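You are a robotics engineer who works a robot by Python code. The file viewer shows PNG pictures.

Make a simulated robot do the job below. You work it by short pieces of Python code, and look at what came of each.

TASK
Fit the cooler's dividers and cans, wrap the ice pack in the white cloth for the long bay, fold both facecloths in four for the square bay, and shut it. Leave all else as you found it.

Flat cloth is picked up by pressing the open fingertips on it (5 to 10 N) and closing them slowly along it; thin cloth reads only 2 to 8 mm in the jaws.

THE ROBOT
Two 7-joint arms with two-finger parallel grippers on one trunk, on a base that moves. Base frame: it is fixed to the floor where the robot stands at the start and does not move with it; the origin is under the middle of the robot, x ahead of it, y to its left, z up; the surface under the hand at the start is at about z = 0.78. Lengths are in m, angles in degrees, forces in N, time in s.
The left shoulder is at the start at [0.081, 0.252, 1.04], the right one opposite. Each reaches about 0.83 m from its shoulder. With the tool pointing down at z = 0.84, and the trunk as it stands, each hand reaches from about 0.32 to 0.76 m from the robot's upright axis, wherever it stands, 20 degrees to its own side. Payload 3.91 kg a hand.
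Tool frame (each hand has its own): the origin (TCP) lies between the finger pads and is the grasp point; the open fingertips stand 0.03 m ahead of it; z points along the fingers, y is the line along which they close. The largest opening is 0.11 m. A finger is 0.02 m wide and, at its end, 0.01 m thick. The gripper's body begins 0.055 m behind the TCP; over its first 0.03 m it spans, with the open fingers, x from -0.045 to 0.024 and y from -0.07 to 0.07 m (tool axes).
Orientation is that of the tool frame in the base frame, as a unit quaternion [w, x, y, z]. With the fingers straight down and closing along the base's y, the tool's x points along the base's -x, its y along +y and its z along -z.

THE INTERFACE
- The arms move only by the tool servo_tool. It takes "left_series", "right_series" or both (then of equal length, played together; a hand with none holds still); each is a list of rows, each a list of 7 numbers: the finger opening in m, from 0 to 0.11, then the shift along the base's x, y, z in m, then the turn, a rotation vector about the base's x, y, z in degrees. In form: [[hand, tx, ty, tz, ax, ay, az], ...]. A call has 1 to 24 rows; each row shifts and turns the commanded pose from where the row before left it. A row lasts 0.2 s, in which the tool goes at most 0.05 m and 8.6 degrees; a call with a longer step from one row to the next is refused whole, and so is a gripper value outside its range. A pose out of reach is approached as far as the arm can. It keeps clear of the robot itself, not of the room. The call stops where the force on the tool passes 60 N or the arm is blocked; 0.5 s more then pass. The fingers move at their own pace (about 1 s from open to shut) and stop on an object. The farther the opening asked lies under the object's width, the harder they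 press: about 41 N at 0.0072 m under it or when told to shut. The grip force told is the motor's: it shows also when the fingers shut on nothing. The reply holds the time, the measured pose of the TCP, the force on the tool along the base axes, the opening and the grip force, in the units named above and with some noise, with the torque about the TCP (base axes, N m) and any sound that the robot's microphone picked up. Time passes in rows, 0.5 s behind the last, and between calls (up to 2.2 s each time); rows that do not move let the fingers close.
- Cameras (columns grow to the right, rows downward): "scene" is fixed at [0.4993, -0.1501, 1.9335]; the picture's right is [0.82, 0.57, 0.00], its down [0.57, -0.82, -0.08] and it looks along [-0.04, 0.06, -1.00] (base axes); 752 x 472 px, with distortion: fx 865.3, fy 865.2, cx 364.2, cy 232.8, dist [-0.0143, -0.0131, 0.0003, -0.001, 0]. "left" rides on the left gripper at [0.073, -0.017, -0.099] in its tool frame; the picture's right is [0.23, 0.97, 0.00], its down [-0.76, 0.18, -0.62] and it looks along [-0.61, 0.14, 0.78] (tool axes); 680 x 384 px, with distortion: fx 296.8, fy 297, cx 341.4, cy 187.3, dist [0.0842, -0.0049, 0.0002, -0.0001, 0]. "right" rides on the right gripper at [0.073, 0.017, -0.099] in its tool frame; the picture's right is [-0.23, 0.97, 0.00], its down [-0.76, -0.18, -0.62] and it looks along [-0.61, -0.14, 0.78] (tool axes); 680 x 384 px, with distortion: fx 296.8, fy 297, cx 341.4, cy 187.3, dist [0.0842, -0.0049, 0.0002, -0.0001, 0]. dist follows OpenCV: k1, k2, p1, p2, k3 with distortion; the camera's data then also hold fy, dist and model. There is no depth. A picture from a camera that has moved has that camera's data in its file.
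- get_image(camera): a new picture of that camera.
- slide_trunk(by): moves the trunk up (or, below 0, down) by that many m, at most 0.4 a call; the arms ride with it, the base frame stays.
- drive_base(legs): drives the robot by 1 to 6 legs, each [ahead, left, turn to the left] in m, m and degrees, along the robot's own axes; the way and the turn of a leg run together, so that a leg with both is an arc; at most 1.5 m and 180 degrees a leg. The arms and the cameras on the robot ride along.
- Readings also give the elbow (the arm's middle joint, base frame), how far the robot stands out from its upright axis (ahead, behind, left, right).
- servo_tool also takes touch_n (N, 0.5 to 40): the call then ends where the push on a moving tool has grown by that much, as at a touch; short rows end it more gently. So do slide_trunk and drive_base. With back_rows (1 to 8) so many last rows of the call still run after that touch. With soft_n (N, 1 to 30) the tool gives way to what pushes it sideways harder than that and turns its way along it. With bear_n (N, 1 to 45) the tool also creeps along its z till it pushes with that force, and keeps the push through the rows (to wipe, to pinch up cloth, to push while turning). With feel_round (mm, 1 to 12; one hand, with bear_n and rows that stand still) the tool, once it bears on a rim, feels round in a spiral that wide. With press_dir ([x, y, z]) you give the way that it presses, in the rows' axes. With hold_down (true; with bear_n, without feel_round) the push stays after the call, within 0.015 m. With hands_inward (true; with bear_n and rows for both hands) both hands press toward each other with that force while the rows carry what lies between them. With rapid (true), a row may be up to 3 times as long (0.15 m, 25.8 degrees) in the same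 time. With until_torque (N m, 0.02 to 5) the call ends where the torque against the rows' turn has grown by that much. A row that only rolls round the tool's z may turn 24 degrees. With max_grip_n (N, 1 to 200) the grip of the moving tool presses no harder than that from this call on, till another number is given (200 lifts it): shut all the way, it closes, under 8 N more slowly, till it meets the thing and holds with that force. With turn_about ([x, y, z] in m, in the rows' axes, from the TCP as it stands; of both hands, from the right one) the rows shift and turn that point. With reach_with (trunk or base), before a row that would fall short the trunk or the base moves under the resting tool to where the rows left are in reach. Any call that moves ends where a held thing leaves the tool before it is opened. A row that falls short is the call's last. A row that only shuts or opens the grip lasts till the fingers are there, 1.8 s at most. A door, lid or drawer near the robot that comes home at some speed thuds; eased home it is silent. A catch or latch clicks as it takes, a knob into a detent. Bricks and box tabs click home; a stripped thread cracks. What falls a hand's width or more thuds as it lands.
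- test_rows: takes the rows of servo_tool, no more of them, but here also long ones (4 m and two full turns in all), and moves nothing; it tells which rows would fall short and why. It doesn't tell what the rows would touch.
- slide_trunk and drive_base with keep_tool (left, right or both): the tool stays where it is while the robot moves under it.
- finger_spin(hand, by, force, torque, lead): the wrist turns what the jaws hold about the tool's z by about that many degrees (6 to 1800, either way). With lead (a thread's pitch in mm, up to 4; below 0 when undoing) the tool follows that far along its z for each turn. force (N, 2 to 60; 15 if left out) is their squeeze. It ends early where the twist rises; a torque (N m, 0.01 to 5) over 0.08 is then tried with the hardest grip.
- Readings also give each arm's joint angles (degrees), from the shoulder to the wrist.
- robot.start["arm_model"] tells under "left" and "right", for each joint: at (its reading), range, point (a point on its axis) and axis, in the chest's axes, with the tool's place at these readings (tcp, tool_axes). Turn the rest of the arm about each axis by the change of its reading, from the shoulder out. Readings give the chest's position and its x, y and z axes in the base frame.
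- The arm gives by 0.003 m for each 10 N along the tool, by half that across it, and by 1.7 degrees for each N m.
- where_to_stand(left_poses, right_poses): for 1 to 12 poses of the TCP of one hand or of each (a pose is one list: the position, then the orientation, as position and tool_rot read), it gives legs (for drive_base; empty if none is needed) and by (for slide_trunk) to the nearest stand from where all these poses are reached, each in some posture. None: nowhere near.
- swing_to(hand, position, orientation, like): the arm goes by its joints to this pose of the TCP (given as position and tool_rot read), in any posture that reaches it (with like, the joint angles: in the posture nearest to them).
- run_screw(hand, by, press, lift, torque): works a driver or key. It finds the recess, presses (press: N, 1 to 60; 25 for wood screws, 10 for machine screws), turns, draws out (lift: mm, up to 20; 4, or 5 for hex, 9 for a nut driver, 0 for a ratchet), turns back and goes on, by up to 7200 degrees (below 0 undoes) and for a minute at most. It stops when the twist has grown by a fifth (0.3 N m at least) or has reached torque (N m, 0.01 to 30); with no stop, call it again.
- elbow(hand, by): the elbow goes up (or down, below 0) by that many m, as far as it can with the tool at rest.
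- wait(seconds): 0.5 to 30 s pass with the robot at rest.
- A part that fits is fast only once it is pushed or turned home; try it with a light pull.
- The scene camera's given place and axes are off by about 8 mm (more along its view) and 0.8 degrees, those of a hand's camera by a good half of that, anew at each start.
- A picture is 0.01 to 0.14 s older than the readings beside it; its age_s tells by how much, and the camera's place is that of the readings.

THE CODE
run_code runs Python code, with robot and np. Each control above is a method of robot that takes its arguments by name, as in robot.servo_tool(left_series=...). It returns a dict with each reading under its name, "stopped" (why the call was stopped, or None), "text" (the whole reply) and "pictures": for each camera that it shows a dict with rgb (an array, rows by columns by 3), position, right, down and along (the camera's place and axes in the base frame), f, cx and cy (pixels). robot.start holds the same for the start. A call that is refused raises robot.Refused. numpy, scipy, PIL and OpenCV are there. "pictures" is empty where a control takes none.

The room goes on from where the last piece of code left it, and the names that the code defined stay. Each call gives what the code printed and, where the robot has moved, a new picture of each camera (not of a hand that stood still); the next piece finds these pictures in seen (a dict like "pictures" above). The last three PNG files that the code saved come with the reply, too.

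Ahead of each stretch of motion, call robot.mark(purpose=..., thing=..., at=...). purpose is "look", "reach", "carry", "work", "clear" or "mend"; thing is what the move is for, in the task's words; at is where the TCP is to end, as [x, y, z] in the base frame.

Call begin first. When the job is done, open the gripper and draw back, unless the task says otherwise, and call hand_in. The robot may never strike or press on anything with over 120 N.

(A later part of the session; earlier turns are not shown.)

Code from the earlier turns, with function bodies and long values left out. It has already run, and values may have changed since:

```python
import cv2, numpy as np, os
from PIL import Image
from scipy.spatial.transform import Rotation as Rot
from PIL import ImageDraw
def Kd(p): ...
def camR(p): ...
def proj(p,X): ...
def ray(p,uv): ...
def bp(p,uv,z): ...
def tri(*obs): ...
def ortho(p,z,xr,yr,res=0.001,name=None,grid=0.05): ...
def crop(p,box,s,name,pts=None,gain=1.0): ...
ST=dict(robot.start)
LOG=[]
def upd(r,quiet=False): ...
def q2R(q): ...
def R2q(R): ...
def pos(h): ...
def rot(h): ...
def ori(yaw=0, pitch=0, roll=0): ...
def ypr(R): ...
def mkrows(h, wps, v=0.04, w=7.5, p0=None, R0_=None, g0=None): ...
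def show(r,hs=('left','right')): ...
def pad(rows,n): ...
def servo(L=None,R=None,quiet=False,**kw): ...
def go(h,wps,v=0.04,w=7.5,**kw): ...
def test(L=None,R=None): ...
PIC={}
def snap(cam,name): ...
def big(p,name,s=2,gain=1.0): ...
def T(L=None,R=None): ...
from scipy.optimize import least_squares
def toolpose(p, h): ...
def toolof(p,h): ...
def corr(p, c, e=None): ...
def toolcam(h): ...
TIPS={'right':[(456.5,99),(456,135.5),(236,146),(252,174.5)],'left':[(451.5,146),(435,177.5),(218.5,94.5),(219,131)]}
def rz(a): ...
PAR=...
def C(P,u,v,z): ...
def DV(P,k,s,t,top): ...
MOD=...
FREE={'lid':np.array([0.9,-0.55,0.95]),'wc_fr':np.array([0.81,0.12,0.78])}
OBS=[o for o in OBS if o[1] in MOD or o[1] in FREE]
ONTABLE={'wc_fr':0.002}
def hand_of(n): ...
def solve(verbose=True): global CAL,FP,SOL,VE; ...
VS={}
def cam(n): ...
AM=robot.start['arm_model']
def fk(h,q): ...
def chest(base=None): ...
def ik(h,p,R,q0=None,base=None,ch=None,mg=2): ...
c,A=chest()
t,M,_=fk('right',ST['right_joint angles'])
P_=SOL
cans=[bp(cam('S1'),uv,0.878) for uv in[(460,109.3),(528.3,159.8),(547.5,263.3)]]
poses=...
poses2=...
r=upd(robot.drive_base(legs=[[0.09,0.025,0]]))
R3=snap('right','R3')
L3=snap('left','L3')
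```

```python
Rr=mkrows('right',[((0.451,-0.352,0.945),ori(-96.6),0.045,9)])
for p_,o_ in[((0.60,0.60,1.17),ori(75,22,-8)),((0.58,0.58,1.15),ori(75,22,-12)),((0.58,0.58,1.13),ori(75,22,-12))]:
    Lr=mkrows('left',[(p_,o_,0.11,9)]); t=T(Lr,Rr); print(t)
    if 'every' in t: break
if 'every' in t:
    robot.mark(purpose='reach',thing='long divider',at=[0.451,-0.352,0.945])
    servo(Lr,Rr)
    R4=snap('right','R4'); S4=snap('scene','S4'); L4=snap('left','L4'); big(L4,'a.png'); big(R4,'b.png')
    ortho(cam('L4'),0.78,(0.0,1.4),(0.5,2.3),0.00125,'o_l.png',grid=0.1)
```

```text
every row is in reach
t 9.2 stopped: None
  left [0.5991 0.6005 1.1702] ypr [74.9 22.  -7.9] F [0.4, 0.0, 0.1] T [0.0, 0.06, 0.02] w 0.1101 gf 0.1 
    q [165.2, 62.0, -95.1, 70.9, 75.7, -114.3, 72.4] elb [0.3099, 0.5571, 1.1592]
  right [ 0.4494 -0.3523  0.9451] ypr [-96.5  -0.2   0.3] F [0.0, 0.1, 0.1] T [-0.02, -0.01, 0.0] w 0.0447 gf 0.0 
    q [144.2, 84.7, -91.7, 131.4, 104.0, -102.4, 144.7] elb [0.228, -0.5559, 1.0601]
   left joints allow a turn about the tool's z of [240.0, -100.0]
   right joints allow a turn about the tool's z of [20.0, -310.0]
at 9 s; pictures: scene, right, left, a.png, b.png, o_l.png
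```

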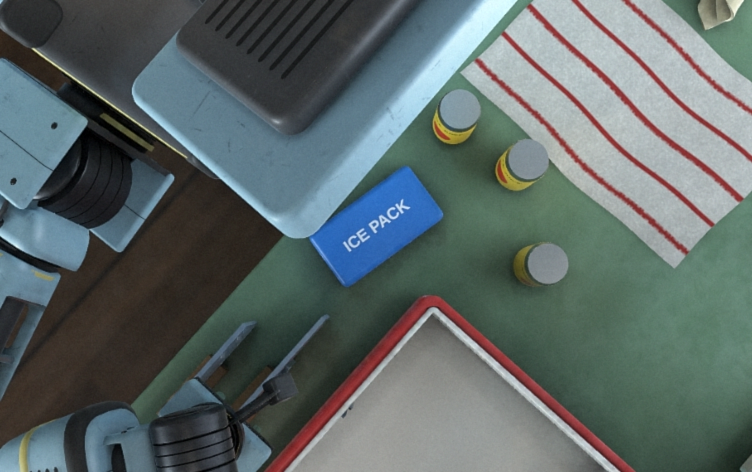

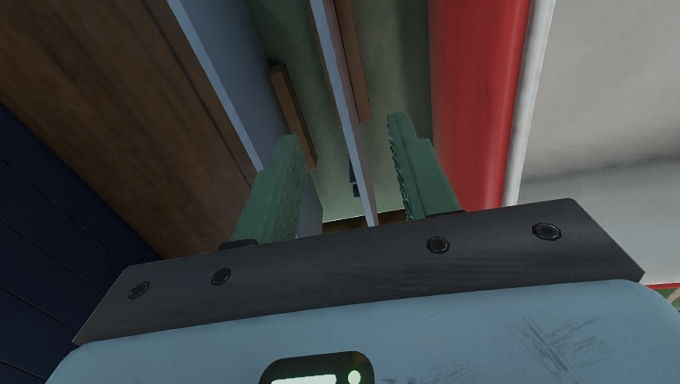

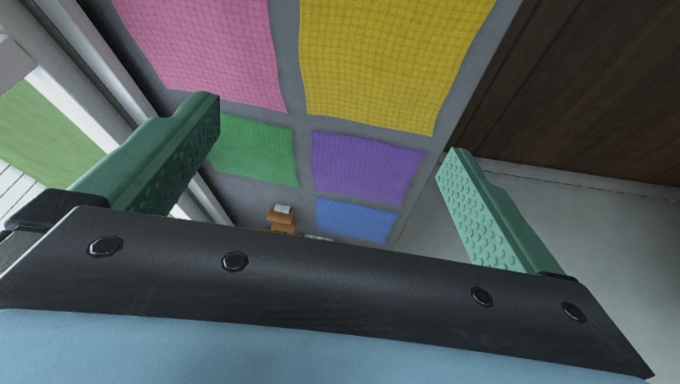

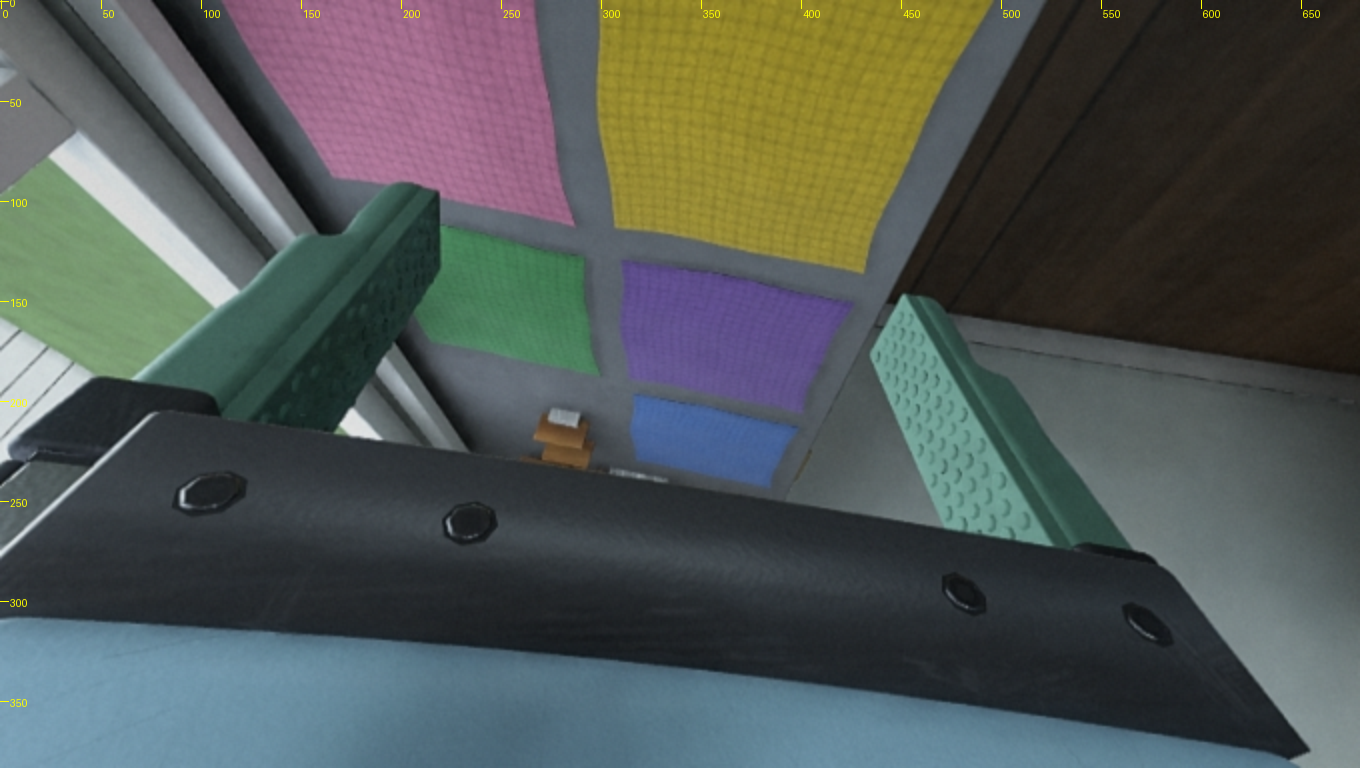

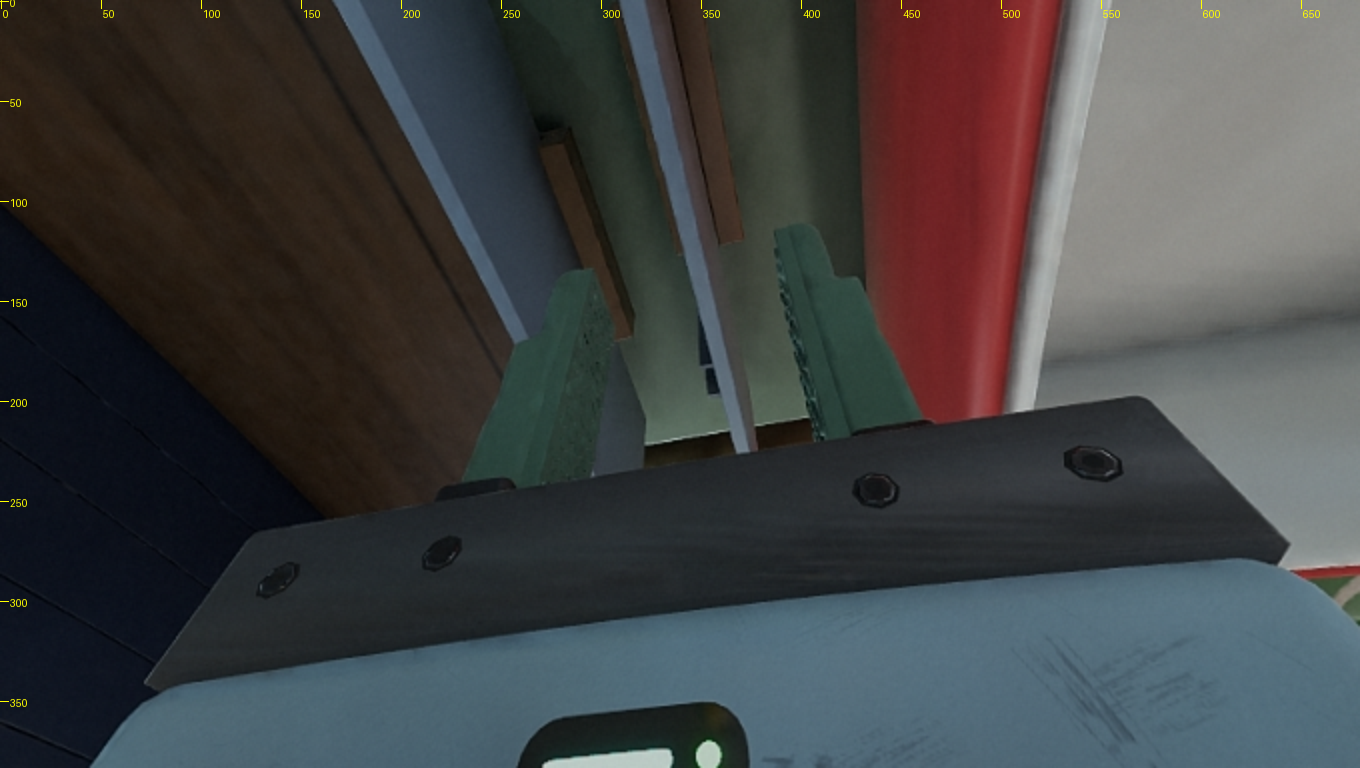

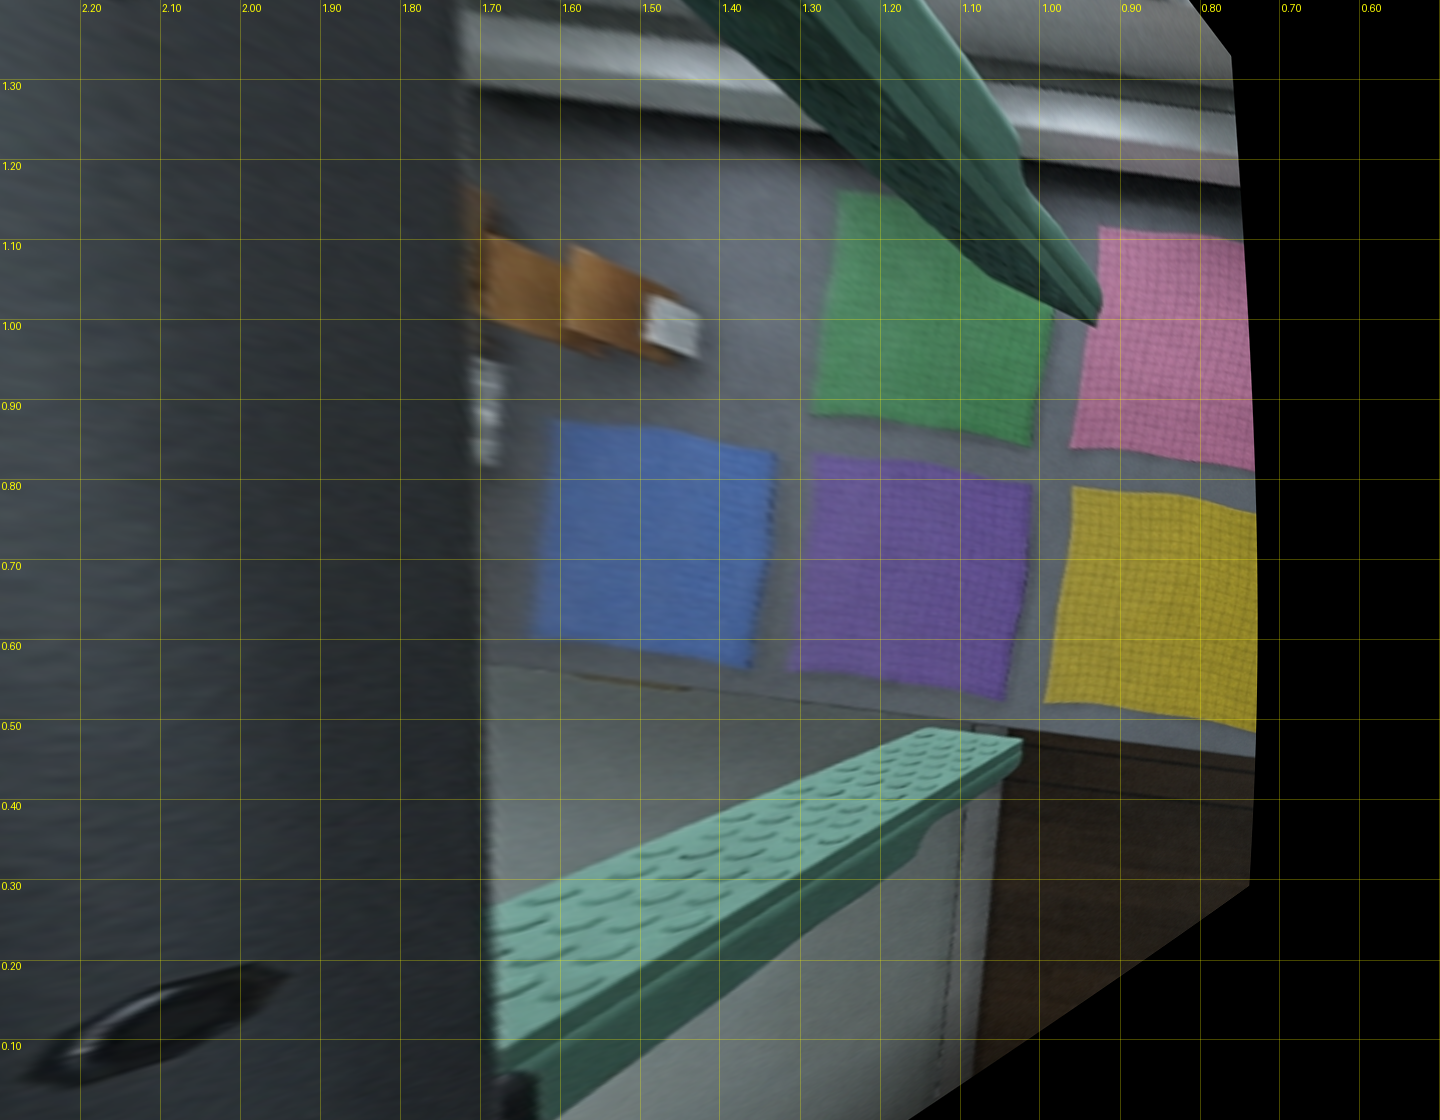

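```python
crop(L3,(540,180,680,280),10,'a.png',gain=1.3)
crop(L4,(240,180,410,260),8,'b.png',gain=1.3)
crop(R3,(110,20,530,190),3.6,'c.png',gain=1.2)
```

```text
at 9 s; pictures: a.png, b.png, c.png
```

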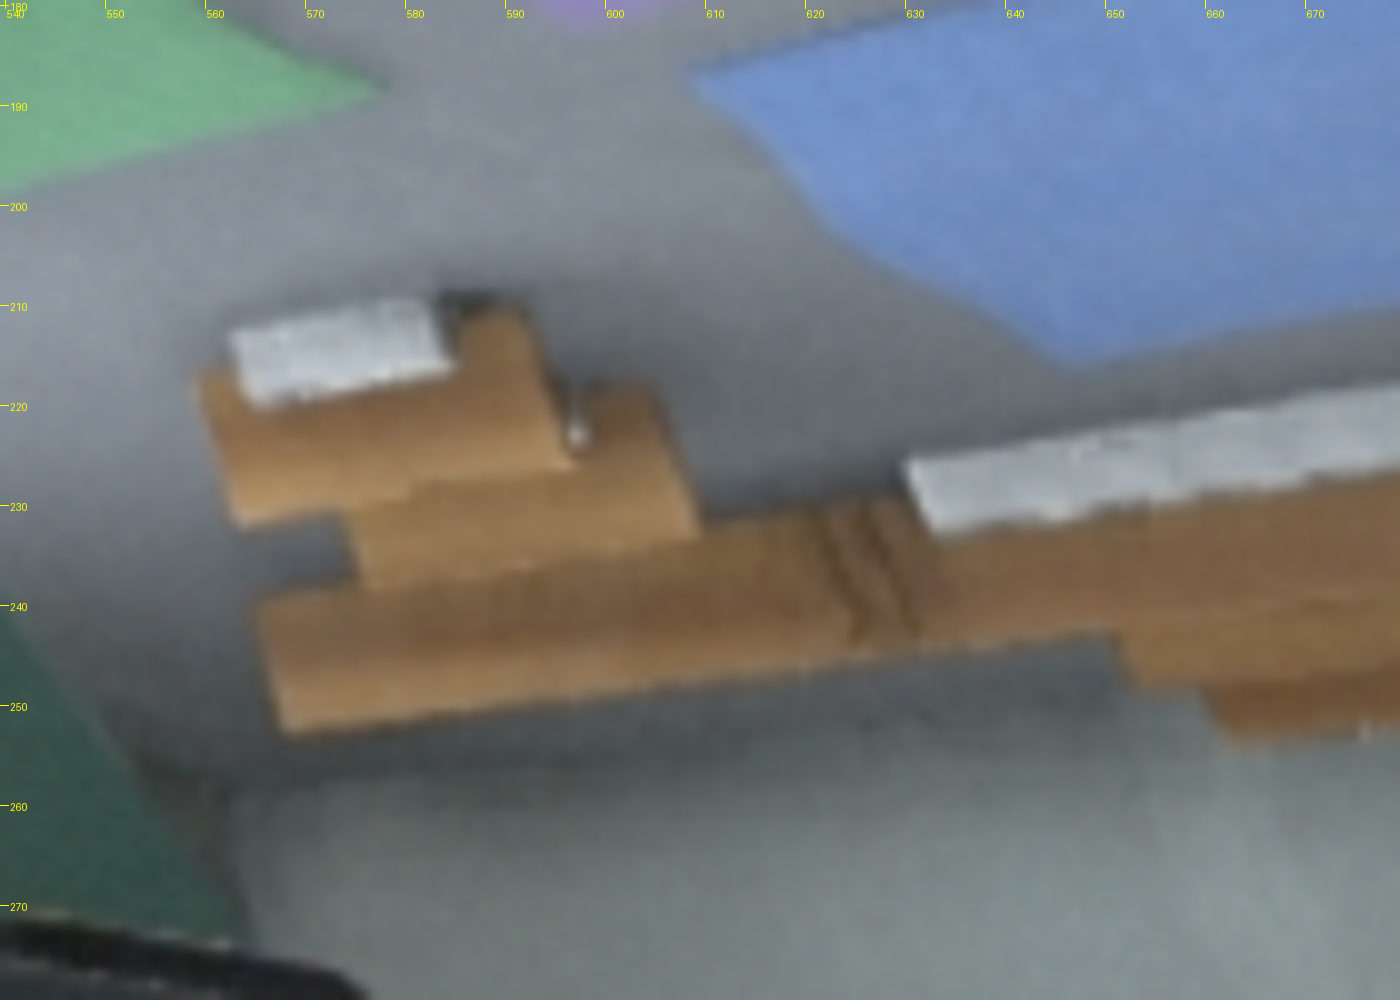

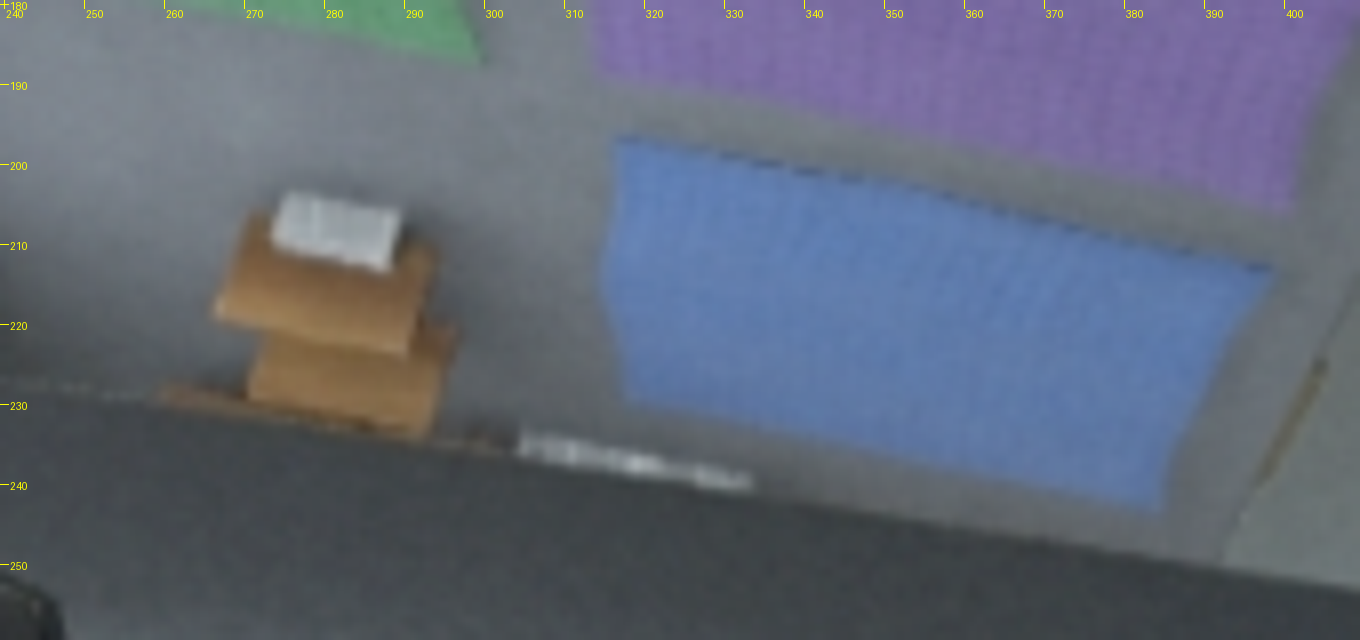

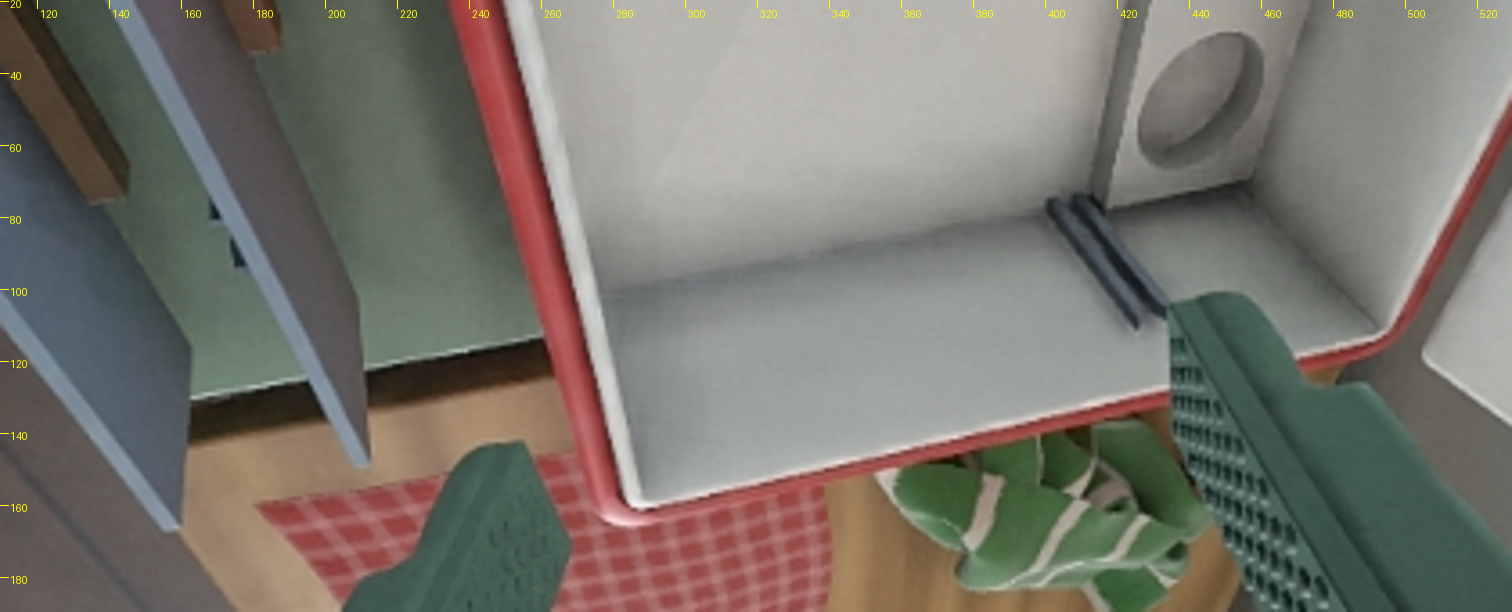

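```python
OBS+=[('R3','sRnT',154.8,167),('R3','sRfT',159.8,165.9),('R3','sRfB',162.6,115.3,1.2),('R3','lRnT',209.2,148.9),('R3','lRfT',212.6,148.1),('R3','lRfB',209.2,101.4,1.2),
('R3','NR',288.1,157.6),('R3','hNR',417.3,77),('R3','hFR',456.7,69.2),('R3','FR',493.7,110.6,1.5),('R3','lid',504.5,118.1),('R3','rnT',425.3,108.9,1.2),('R3','rnB',402,76.4,1.5),('R3','rfB',409.2,75.3,1.5),('R3','h0',442.8,47.3,1)]
solve()
def overlay(n,segs,box,s,name,gain=1.3):
    p=cam(n); crop(p,box,s,name,gain=gain); I=Image.open(name); D=ImageDraw.Draw(I,'RGBA')
    for a,b in segs:
        uv=proj(p,np.linspace(a,b,30)); uv=uv[uv[:,0]>-999]
        if len(uv)>1: D.line([((u-box[0]+.5)*s,(v-box[1]+.5)*s) for u,v in uv],fill=(255,0,255,200),width=1)
    I.save(name)
def msegs(P):
    M=lambda k:MOD[k](P); sg=[]
    for k in 'ls':
        for t in 'nf': sg+=[(M(k+'L'+t+'T'),M(k+'R'+t+'T')),(M(k+'L'+t+'B'),M(k+'R'+t+'B')),(M(k+'R'+t+'T'),M(k+'R'+t+'B')),(M(k+'L'+t+'T'),M(k+'L'+t+'B'))]
    return sg
def csegs(P):
    sg=[]
    for z in(P['zr'],P['zf']):
        c=[C(P,0,0,z),C(P,P['D'],0,z),C(P,P['D'],P['W'],z),C(P,0,P['W'],z)]; sg+=[(c[i],c[(i+1)%4]) for i in range(4)]
    return sg
overlay('R4',msegs(SOL)+csegs(SOL),(150,0,580,250),3.5,'a.png')
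overlay('S4',msegs(SOL)+csegs(SOL),(150,280,660,472),3,'b.png')
```

```text
R0 [] rms 0.26
R1 [('FLf', [-0.2, -1.6]), ('wc_fr', [0.2, 1.3])] rms 0.4
R2 [('sRfB', [-0.4, 2.2])] rms 0.52
R3 [('rfB', [-1.1, -0.6])] rms 0.42
S1 [] rms 0.32
right tips [[-0.2, -1.1], [-0.2, 0.3], [0.4, -0.1], [0.7, 1.8]]
left tips [[0.3, -0.8], [-0.8, -0.3], [-0.1, -0.9], [0.7, 3.0]]
cx=0.5222(1.4), cy=-0.5170(2.4), ca=-0.1175(5.2), zr=0.9174(2.8), zf=0.7981(4.3), W=0.3984(3.4), D=0.2977(3.0), hz=0.0160(1.4), hu=0.2277(2.5), hv0=0.0074(1.0), hv1=0.2315(2.2), gu=0.2151(2.5), gv=0.2437(2.3), gz=0.0873(1.5), gs=0.0067(0.5), gb=0.0059(0.9), gd=0.0036(0.7), lx=0.4513(1.1), ly=-0.3515(1.2), la=-0.1156(5.0), LL=0.3018(2.8), dz=0.8782(2.4), th=0.0054(0.2), sx=0.3813(1.1), sy=-0.3843(1.3), sa=-0.1136(4.9), SL=0.2430(2.4), zt=0.7771(3.3), lt=0.0013(6.3), stl=0.0035(7.3), p1=0.0476(1.4), pp=0.0733(1.1), pu=0.2599(2.9)
scene [ 0.1  0.5 12.1] [-0.22 -0.37 -0.59]
right [-1.   2.  -5.2] [-0.09 -0.28  0.09]
left [1.9 1.4 3. ] [-0.06  0.09 -0.22]
R0 [ 0.2 -0.6  0.4] [-0.08 -0.03  0.01]
R1 [-0.4 -0.2  0.2] [ 0.04 -0.02 -0.08]
R2 [ 0.5  0.9 -0. ] [ 0.05 -0.01  0.03]
R3 [-0.2 -0.  -0.3] [ 0.03 -0.03 -0.02]
{'lid': [0.8389, -0.5704, 0.9204], 'wc_fr': [0.8053, 0.118, 0.779]}
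at 9 s; pictures: a.png, b.png
```

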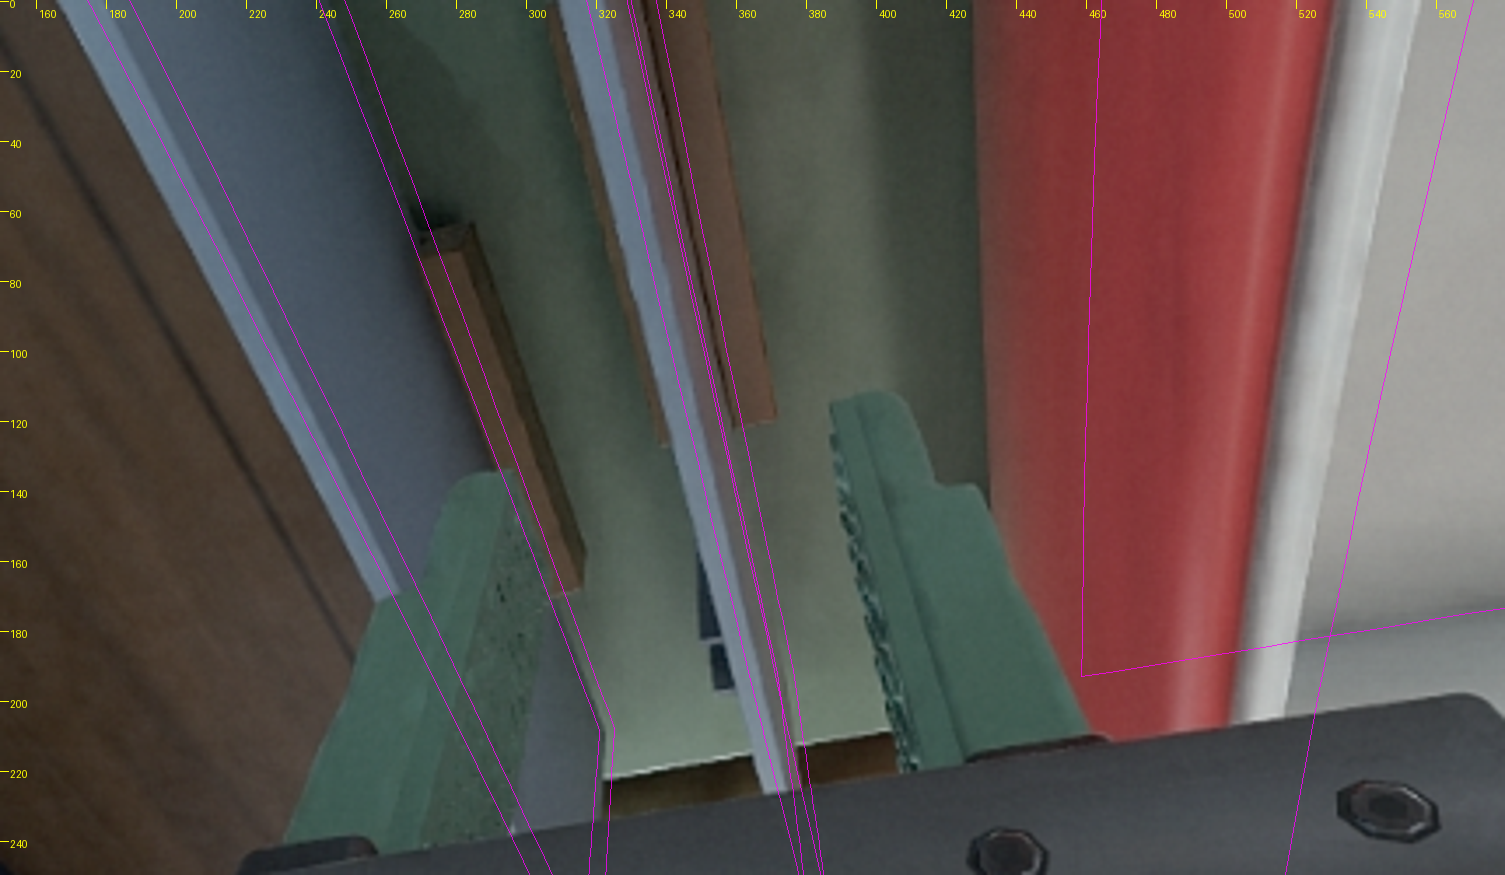

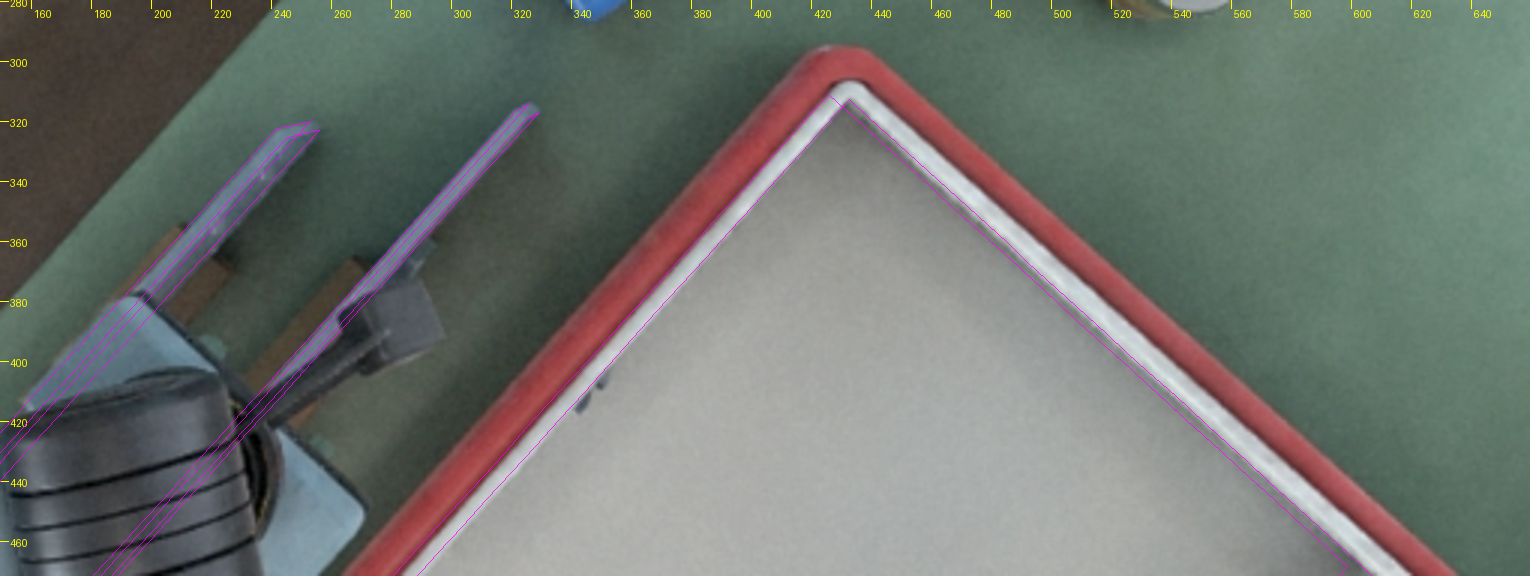

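```python
VST={'R0':robot.start,'L0':robot.start,'R1':LOG[0],'L1':LOG[0],'R2':LOG[1],'R3':LOG[2],'L3':LOG[2],'R4':LOG[3],'L4':LOG[3]}
def snap(c,name):
    r=robot.get_image(camera=c); PIC[name]=r['pictures'][c]; VST[name]={k:v for k,v in ST.items()}; return PIC[name]
def jac(h,q,cpos,A,pt):
    m=AM[h]; R=np.eye(3); t=np.zeros(3); J=np.zeros((6,7))
    for i in range(7):
        a=np.array(m['axis'][i]); a=a/np.linalg.norm(a); p=np.array(m['point'][i])
        aw=A@R@a; pw=A@(R@p+t)+cpos
        J[:3,i]=np.cross(aw,pt-pw); J[3:,i]=aw
        Ri=Rot.from_rotvec(a*np.radians(q[i]-m['at'][i])).as_matrix()
        t=R@(p-Ri@p)+t; R=R@Ri
    return J
def vjac(n):
    s=VST[n]; h=hand_of(n)
    return jac(h,s[h+'_joint angles'],np.array(s['chest position']),np.array(s['chest axes']).T,PIC[n]['position'])
def edge(n,a,b,half=4,N=8,sign=0,chan=None):
    # subpixel edge points near the pixel segment a-b
    im=PIC[n]['rgb'].astype(np.float32); im=im.mean(2) if chan is None else im@np.array(chan,np.float32)
    a=np.array(a,float);b=np.array(b,float); d=(b-a)/np.linalg.norm(b-a); nn=np.array([d[1],-d[0]]); out=[]
    ts=np.arange(-half,half+.01,0.25)
    for c in np.linspace(a,b,N):
        G=c+ts[:,None,None]*nn+np.arange(-3,3.1,1)[None,:,None]*d
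        pr=cv2.remap(im,G[...,0].astype(np.float32),G[...,1].astype(np.float32),cv2.INTER_CUBIC).mean(1)
        g=np.gradient(pr); g=np.abs(g) if sign==0 else g*sign
        g=cv2.GaussianBlur(g.reshape(-1,1),(1,5),1.5).ravel(); i=int(np.argmax(g)); lo,hi=max(0,i-4),min(len(ts),i+5)
        w=np.clip(g[lo:hi]-0.5*g[i],0,None); out.append(c+nn*(w@ts[lo:hi]/w.sum()))
    return np.array(out)
LOBS=[]
MOD['FL']=lambda P:C(P,P['D'],P['W'],P['zr'])
def solve(verbose=True):
    global SOL,CAL,VE,FP,DQ
    pk=list(PAR); allv=sorted({o[0] for o in OBS}|{o[0] for o in LOBS}); views=[v for v in allv if v[0]!='S']; fk=list(FREE)
    JJ={v:vjac(v) for v in views}
    def unpack(x):
        P=dict(zip(pk,x[:len(pk)])); i=len(pk)
        cal={h:x[i+6*j:i+6*j+6] for j,h in enumerate(('scene','right','left'))}; i+=18
        dq={'right':x[i:i+7],'left':x[i+7:i+14]}; i+=14
        ve={v:x[i+6*j:i+6*j+6] for j,v in enumerate(views)}; i+=6*len(views)
        fp={k:x[i+3*j:i+3*j+3] for j,k in enumerate(fk)}
        return P,cal,dq,ve,fp
    names={o[1] for o in OBS}|{o[1] for o in LOBS}|{o[2] for o in LOBS}
    def res(x,det=False):
        P,cal,dq,ve,fp=unpack(x); r=[]
        cams={n:corr(PIC[n],cal[hand_of(n)],None if n[0]=='S' else ve[n]+JJ[n]@dq[hand_of(n)]) for n in allv}
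        X={k:(MOD[k](P) if k in MOD else fp[k]) for k in names}
        for n in allv:
            oo=[o for o in OBS if o[0]==n]
            if not oo: continue
            e=proj(cams[n],[X[o[1]] for o in oo])-np.array([o[2:4] for o in oo])
            r+=list((e/np.array([[o[4] if len(o)>4 else 0.7] for o in oo])).ravel())
            if det: print(n,[(o[1],np.round(a,1).tolist()) for o,a in zip(oo,e) if np.abs(a).max()>1.2],'rms',np.sqrt((e**2).mean()).round(2))
        for n,a,b,uv,sg in LOBS:
            c=cams[n]; nn=np.cross(X[a]-c['position'],X[b]-c['position']); nn/=np.linalg.norm(nn)
            e=ray(c,uv)@nn*c['f']; r+=list(e/sg)
            if det: print('  line',n,a,b,np.round(e,1).tolist())
        for h in('right','left'):
            e=proj(corr(toolcam(h),cal[h]),[(sx*0.01,sy*0.055,0.03) for sy in(1,-1) for sx in (1,-1)])-np.array(TIPS[h])
            r+=list(e.ravel()/1.5); r+=list(cal[h][:3]/0.003)+list(cal[h][3:]/np.radians(0.35))+list(dq[h]/np.radians(0.25))
        r+=list(cal['scene'][:3]/np.array([.007,.007,.015]))+list(cal['scene'][3:]/np.radians(0.6))
        for v in views: r+=list(ve[v][:3]/VS.get(v,0.001))+list(ve[v][3:]/np.radians(0.15))
        r+=[(P[k]-PAR[k][0])/PAR[k][1] for k in pk]
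        r+=[(fp[k][2]-P['zt']-dz)/0.001 for k,dz in ONTABLE.items()]
        for f in EXTRA: r+=list(np.atleast_1d(f(P,cal,dq,fp)))
        return np.array(r)
    x0=np.r_[[SOL.get(k,PAR[k][0]) for k in pk],np.concatenate([CAL[h] for h in('scene','right','left')]),np.zeros(14+6*len(views)),np.concatenate([FP.get(k,FREE[k]) for k in fk])]
    s=least_squares(res,x0,x_scale=0.01,loss='soft_l1',f_scale=2,max_nfev=25)
    SOL,CAL,DQ,ve,FP=unpack(s.x); VE={v:ve[v]+JJ[v]@DQ[hand_of(v)] for v in views}
    if verbose:
        res(s.x,True)
        cov=np.linalg.pinv(s.jac.T@s.jac); sd=np.sqrt(np.diag(cov))
        print(', '.join(f'{k}={SOL[k]:.4f}({sd[i]*1000:.1f})' for i,k in enumerate(pk)))
        for h in CAL: print(h,np.round(CAL[h][:3]*1000,1),np.round(np.degrees(CAL[h][3:]),2))
        print({h:np.round(np.degrees(v),2).tolist() for h,v in DQ.items()})
        for v in VE: print(v,np.round(VE[v][:3]*1000,1),np.round(np.degrees(VE[v][3:]),2),'own',np.round(ve[v][:3]*1000,1),np.round(np.degrees(ve[v][3:]),2))
        print({k:np.round(v,4).tolist() for k,v in FP.items()})
EXTRA=[]
def cam(n):
    h=hand_of(n)
    return corr(PIC[n],CAL[h],None if h=='scene' else VE.get(n,vjac(n)@DQ[h]))
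def terr(h,q=None,p=None):
    # true minus told, at the TCP
    c,A=chest(); q=ST[h+'_joint angles'] if q is None else q
    p=A@fk(h,q)[0]+c
    return jac(h,q,c,A,p)@DQ[h]
LOBS+=[('R4','lLnT','lRnT',edge('R4',(313,15),(364,215),3,5,1),1.2),('R4','lLfT','lRfT',edge('R4',(324.5,15),(371,210),2.5,5,-1),1.5),
('R4','sLnT','sRnT',edge('R4',(172,12),(250,158),3,4,1),1.2),('R4','sLfT','sRfT',edge('R4',(185,12),(258,158),3,4,-1),1.2),
('R4','NL','NR',edge('R4',(552,10),(518,195),3,4,-1),1.5),
('S1','NL','NR',edge('S1',(422,324),(294,463),2,5,0),1.0),('S1','NL','FL',edge('S1',(445,324),(600,463),2,5,0),1.0),
('S1','lLnT','lRnT',edge('S1',(315,323),(275,367),2,3,0),1.0),('S1','lLnT','lRnT',edge('S1',(236,409),(212,435),2,2,0),1.0)]
OBS+=[('R4','sRfB',322,209,2)]
import time;t0=time.time();solve();print(time.time()-t0); print(terr('right'))
```

```text
R0 [] rms 0.24
R1 [('FLf', [-0.6, -1.7]), ('wc_fr', [0.3, 1.3])] rms 0.42
R2 [('sRfB', [-0.3, 2.4])] rms 0.55
R3 [] rms 0.41
R4 [] rms 0.48
S1 [] rms 0.33
  line R4 lLnT lRnT [0.4, 0.3, 0.2, 0.0, 0.1]
  line R4 lLfT lRfT [-0.3, -0.2, -0.3, -0.3, -0.1]
  line R4 sLnT sRnT [0.4, 0.3, 0.3, 0.2]
  line R4 sLfT sRfT [-0.3, -0.3, -0.3, -0.2]
  line R4 NL NR [0.5, 0.3, 0.3, 0.3]
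  line S1 NL NR [0.1, -0.2, -0.6, -0.6, 3.3]
  line S1 NL FL [-0.5, 0.6, 0.5, -0.0, -0.4]
  line S1 lLnT lRnT [0.4, 0.1, -0.1]
  line S1 lLnT lRnT [-0.7, -0.5]
cx=0.5212(1.9), cy=-0.5183(2.6), ca=-0.1200(6.2), zr=0.9179(2.4), zf=0.7984(3.6), W=0.3994(2.8), D=0.2993(2.6), hz=0.0159(1.4), hu=0.2290(2.1), hv0=0.0075(0.9), hv1=0.2323(1.8), gu=0.2161(2.1), gv=0.2446(1.8), gz=0.0878(1.4), gs=0.0067(0.5), gb=0.0059(0.9), gd=0.0037(0.6), lx=0.4512(1.6), ly=-0.3512(1.8), la=-0.1182(6.1), LL=0.3004(2.5), dz=0.8811(2.2), th=0.0054(0.2), sx=0.3813(1.6), sy=-0.3836(1.7), sa=-0.1164(6.1), SL=0.2417(2.1), zt=0.7804(2.9), lt=0.0001(6.6), stl=0.0037(7.2), p1=0.0478(1.3), pp=0.0736(1.0), pu=0.2613(2.5)
scene [ 0.1  0.1 10.9] [-0.25 -0.37 -0.48]
right [-0.7  2.2 -5.6] [ 0.   -0.32 -0.09]
left [1.9 1.4 3. ] [-0.06  0.09 -0.22]
{'right': [0.15, 0.05, 0.14, -0.19, -0.01, -0.08, 0.1], 'left': [0.0, -0.0, 0.0, -0.0, -0.0, -0.0, 0.0]}
R0 [ 0.3 -0.6  1.7] [ 0.03 -0.23 -0.26] own [-0.3 -0.1  0.1] [-0.03  0.02  0.05]
R1 [-1.3 -0.8  1.7] [ 0.26 -0.17 -0.31] own [-0.7 -0.1  0. ] [ 0.04  0.03 -0.06]
R2 [ 0.2 -0.7  1.9] [ 0.21 -0.22 -0.28] own [ 0.1  0.4 -0.2] [0.04 0.03 0.01]
R3 [-0.4 -1.2  2.1] [ 0.15 -0.22 -0.33] own [-0.4 -0.2 -0.1] [-0.01  0.03 -0.03]
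R4 [ 2.5 -1.2  2. ] [ 0.02 -0.34 -0.31] own [ 1.6 -0.1  0.3] [-0.01 -0.1   0.02]
{'lid': [0.8391, -0.573, 0.9211], 'wc_fr': [0.8053, 0.1163, 0.7822]}
2.267728328704834
[ 0.00087813 -0.00098167  0.0015546   0.00040826 -0.00423745 -0.00578165]
at 9 s; pictures: none, as the robot has not moved
```

```python
EXTRA=[lambda P,cal,dq,fp:[(P['D']-P['LL']-0.003)/0.0015,(P['gv']-P['th']/2-P['SL']-0.003)/0.0015]]
solve(False); print({k:round(v,4) for k,v in SOL.items()})
def tcp_err(n):
    h=hand_of(n); t,R=toolof(PIC[n],h); e=VE.get(n,vjac(n)@DQ[h])
    return e[:3]+np.cross(e[3:],t-PIC[n]['position']),np.degrees(e[3:])
e,er=tcp_err('R4'); print(e,er)
tgt=np.array([SOL['lx'],SOL['ly'],SOL['dz']-0.006])-e; yaw=np.degrees(SOL['la'])-90-er[2]; print(tgt,yaw)
Rg=Rot.from_rotvec([-er[0],-er[1],0],degrees=True)*ori(yaw)
robot.mark(purpose='reach',thing='long divider',at=tgt.tolist())
go('right',[(tgt+[0,0,0.035],Rg,0.03,2),(tgt,Rg,0.026,3)])
R5=snap('right','R5'); overlay('R5',msegs(SOL)+csegs(SOL),(150,0,580,250),3.5,'a.png')
```

```text
{'cx': np.float64(0.5212), 'cy': np.float64(-0.5196), 'ca': np.float64(-0.1207), 'zr': np.float64(0.9171), 'zf': np.float64(0.7971), 'W': np.float64(0.4), 'D': np.float64(0.3009), 'hz': np.float64(0.0159), 'hu': np.float64(0.2302), 'hv0': np.float64(0.0073), 'hv1': np.float64(0.2331), 'gu': np.float64(0.2172), 'gv': np.float64(0.2453), 'gz': np.float64(0.0881), 'gs': np.float64(0.0068), 'gb': np.float64(0.006), 'gd': np.float64(0.0037), 'lx': np.float64(0.4512), 'ly': np.float64(-0.3511), 'la': np.float64(-0.119), 'LL': np.float64(0.2986), 'dz': np.float64(0.8825), 'th': np.float64(0.0054), 'sx': np.float64(0.3818), 'sy': np.float64(-0.3833), 'sa': np.float64(-0.1172), 'SL': np.float64(0.2402), 'zt': np.float64(0.7822), 'lt': np.float64(-0.0009), 'stl':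 np.float64(0.0036), 'p1': np.float64(0.0478), 'pp': np.float64(0.0739), 'pu': np.float64(0.2627)}
[ 0.0025325  -0.00127894  0.00192609] [ 0.01903737 -0.36181815 -0.36054112]
[ 0.4486821  -0.34985508  0.87457438] -96.4554667055152
t 10.7 stopped: None
  right [ 0.4492 -0.3498  0.8741] ypr [-96.5   0.4  -0.5] F [-0.1, 0.2, 0.0] T [-0.01, -0.01, 0.0] w 0.0258 gf 0.0 
    q [134.8, 86.0, -96.4, 134.0, 94.1, -93.6, 144.6] elb [0.2239, -0.5571, 1.047]
   right joints allow a turn about the tool's z of [20.0, -310.0]
at 11 s; pictures: scene, right, a.png
```

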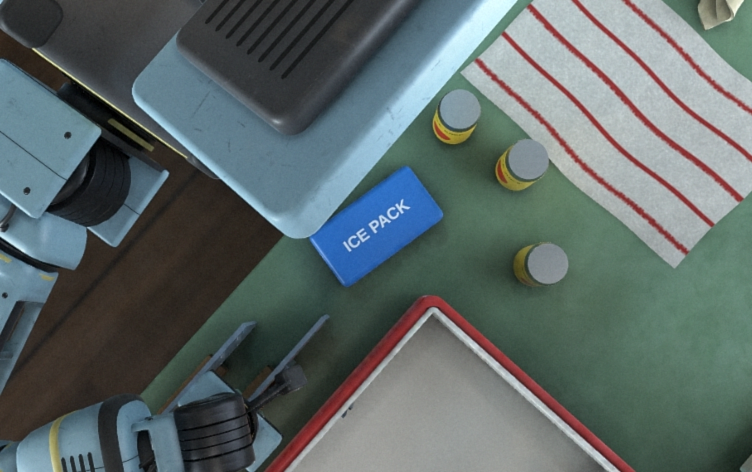

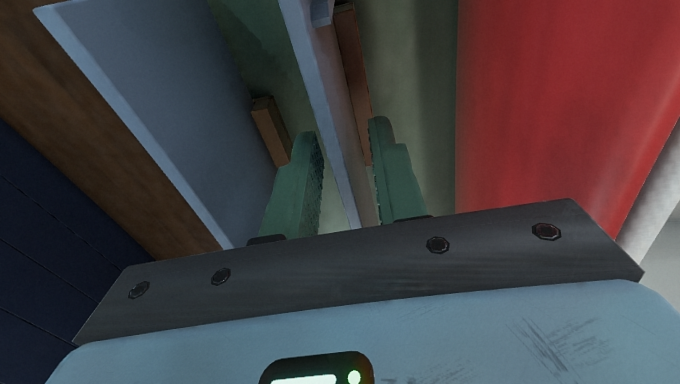

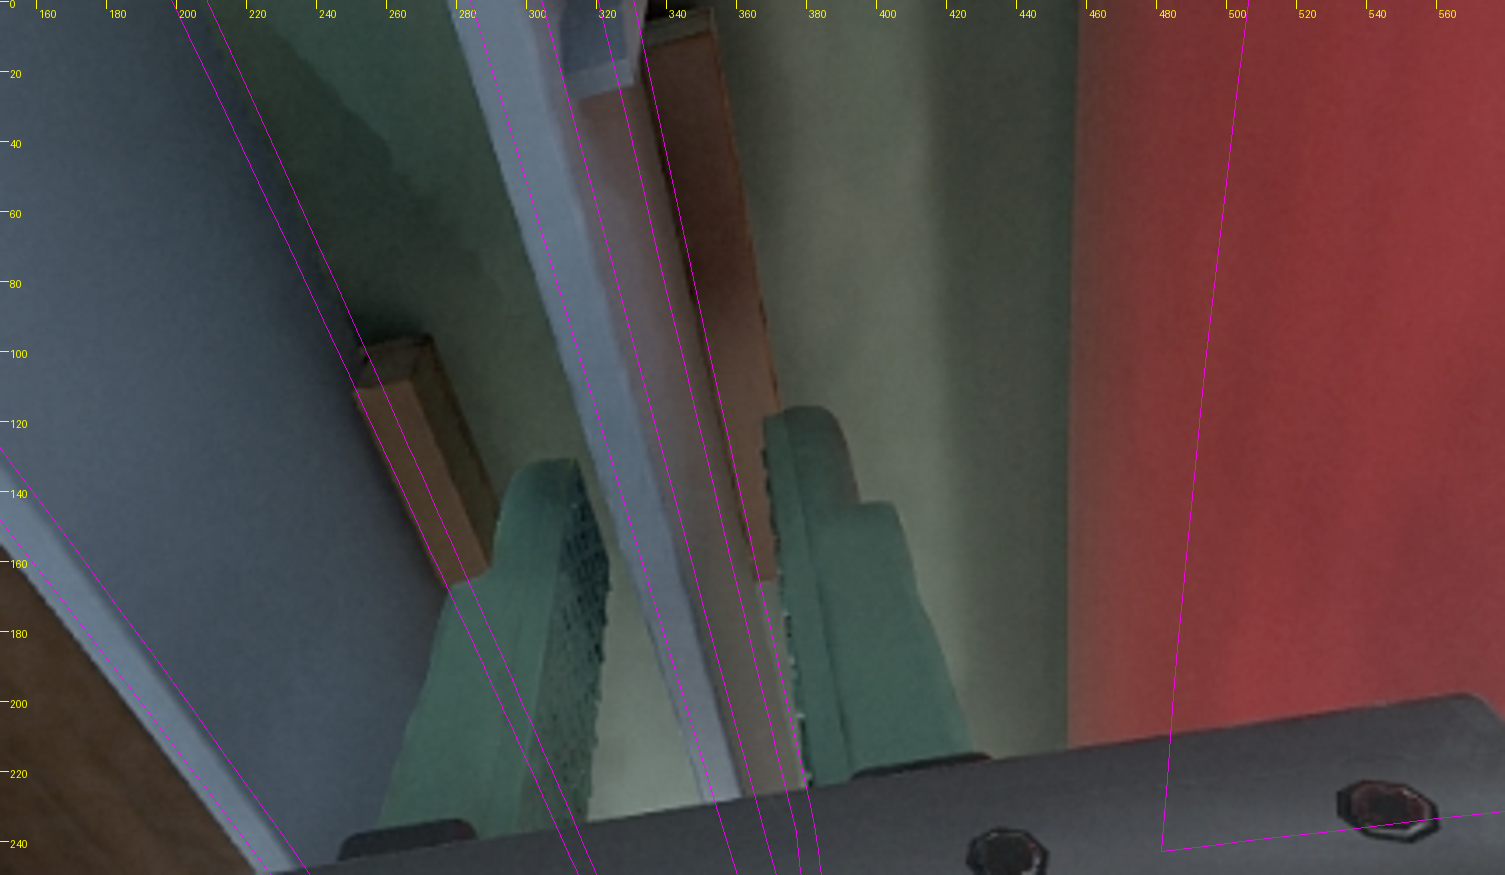

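```python
r=servo(R=[[0.0,0,0,0,0,0,0]])
Pg=pos('right'); Rgr=rot('right'); R6=snap('right','R6'); S6=snap('scene','S6')
if 0.001<ST['right_grip_width']<0.009:
    robot.mark(purpose='carry',thing='long divider',at=[0.455,-0.35,1.03])
    go('right',[(tgt+[0,0,0.03],Rg,0.0,3),(tgt+[0.005,0,0.158],Rg,0.0,4)])
    R7=snap('right','R7'); S7=snap('scene','S7'); crop(R7,(150,0,580,250),3.5,'a.png',gain=1.3); crop(S7,(100,260,500,472),3.5,'b.png',gain=1.3)
```

```text
t 11.2 stopped: None
  right [ 0.4493 -0.3498  0.8751] ypr [-96.5   0.4  -0.5] F [0.0, -0.2, 1.3] T [0.0, -0.02, 0.04] w 0.0057 gf 41.4 
    q [134.9, 86.0, -96.3, 134.0, 94.2, -93.6, 144.6] elb [0.2239, -0.5571, 1.047]
   left_mean force [0.39, 0.11, 0.02]
   right_mean force [-0.06, -0.01, 0.59]
   right joints allow a turn about the tool's z of [20.0, -310.0]
t 13.1 stopped: None
  right [ 0.4537 -0.3504  1.0323] ypr [-96.5  -0.1  -0.5] F [0.0, 0.1, -1.7] T [0.0, -0.01, -0.01] w 0.0057 gf 41.1 
    q [154.7, 77.9, -88.0, 122.8, 114.9, -113.2, 146.7] elb [0.256, -0.5461, 1.0912]
   right joints allow a turn about the tool's z of [20.0, -320.0]
at 13 s; pictures: scene, right, a.png, b.png
```

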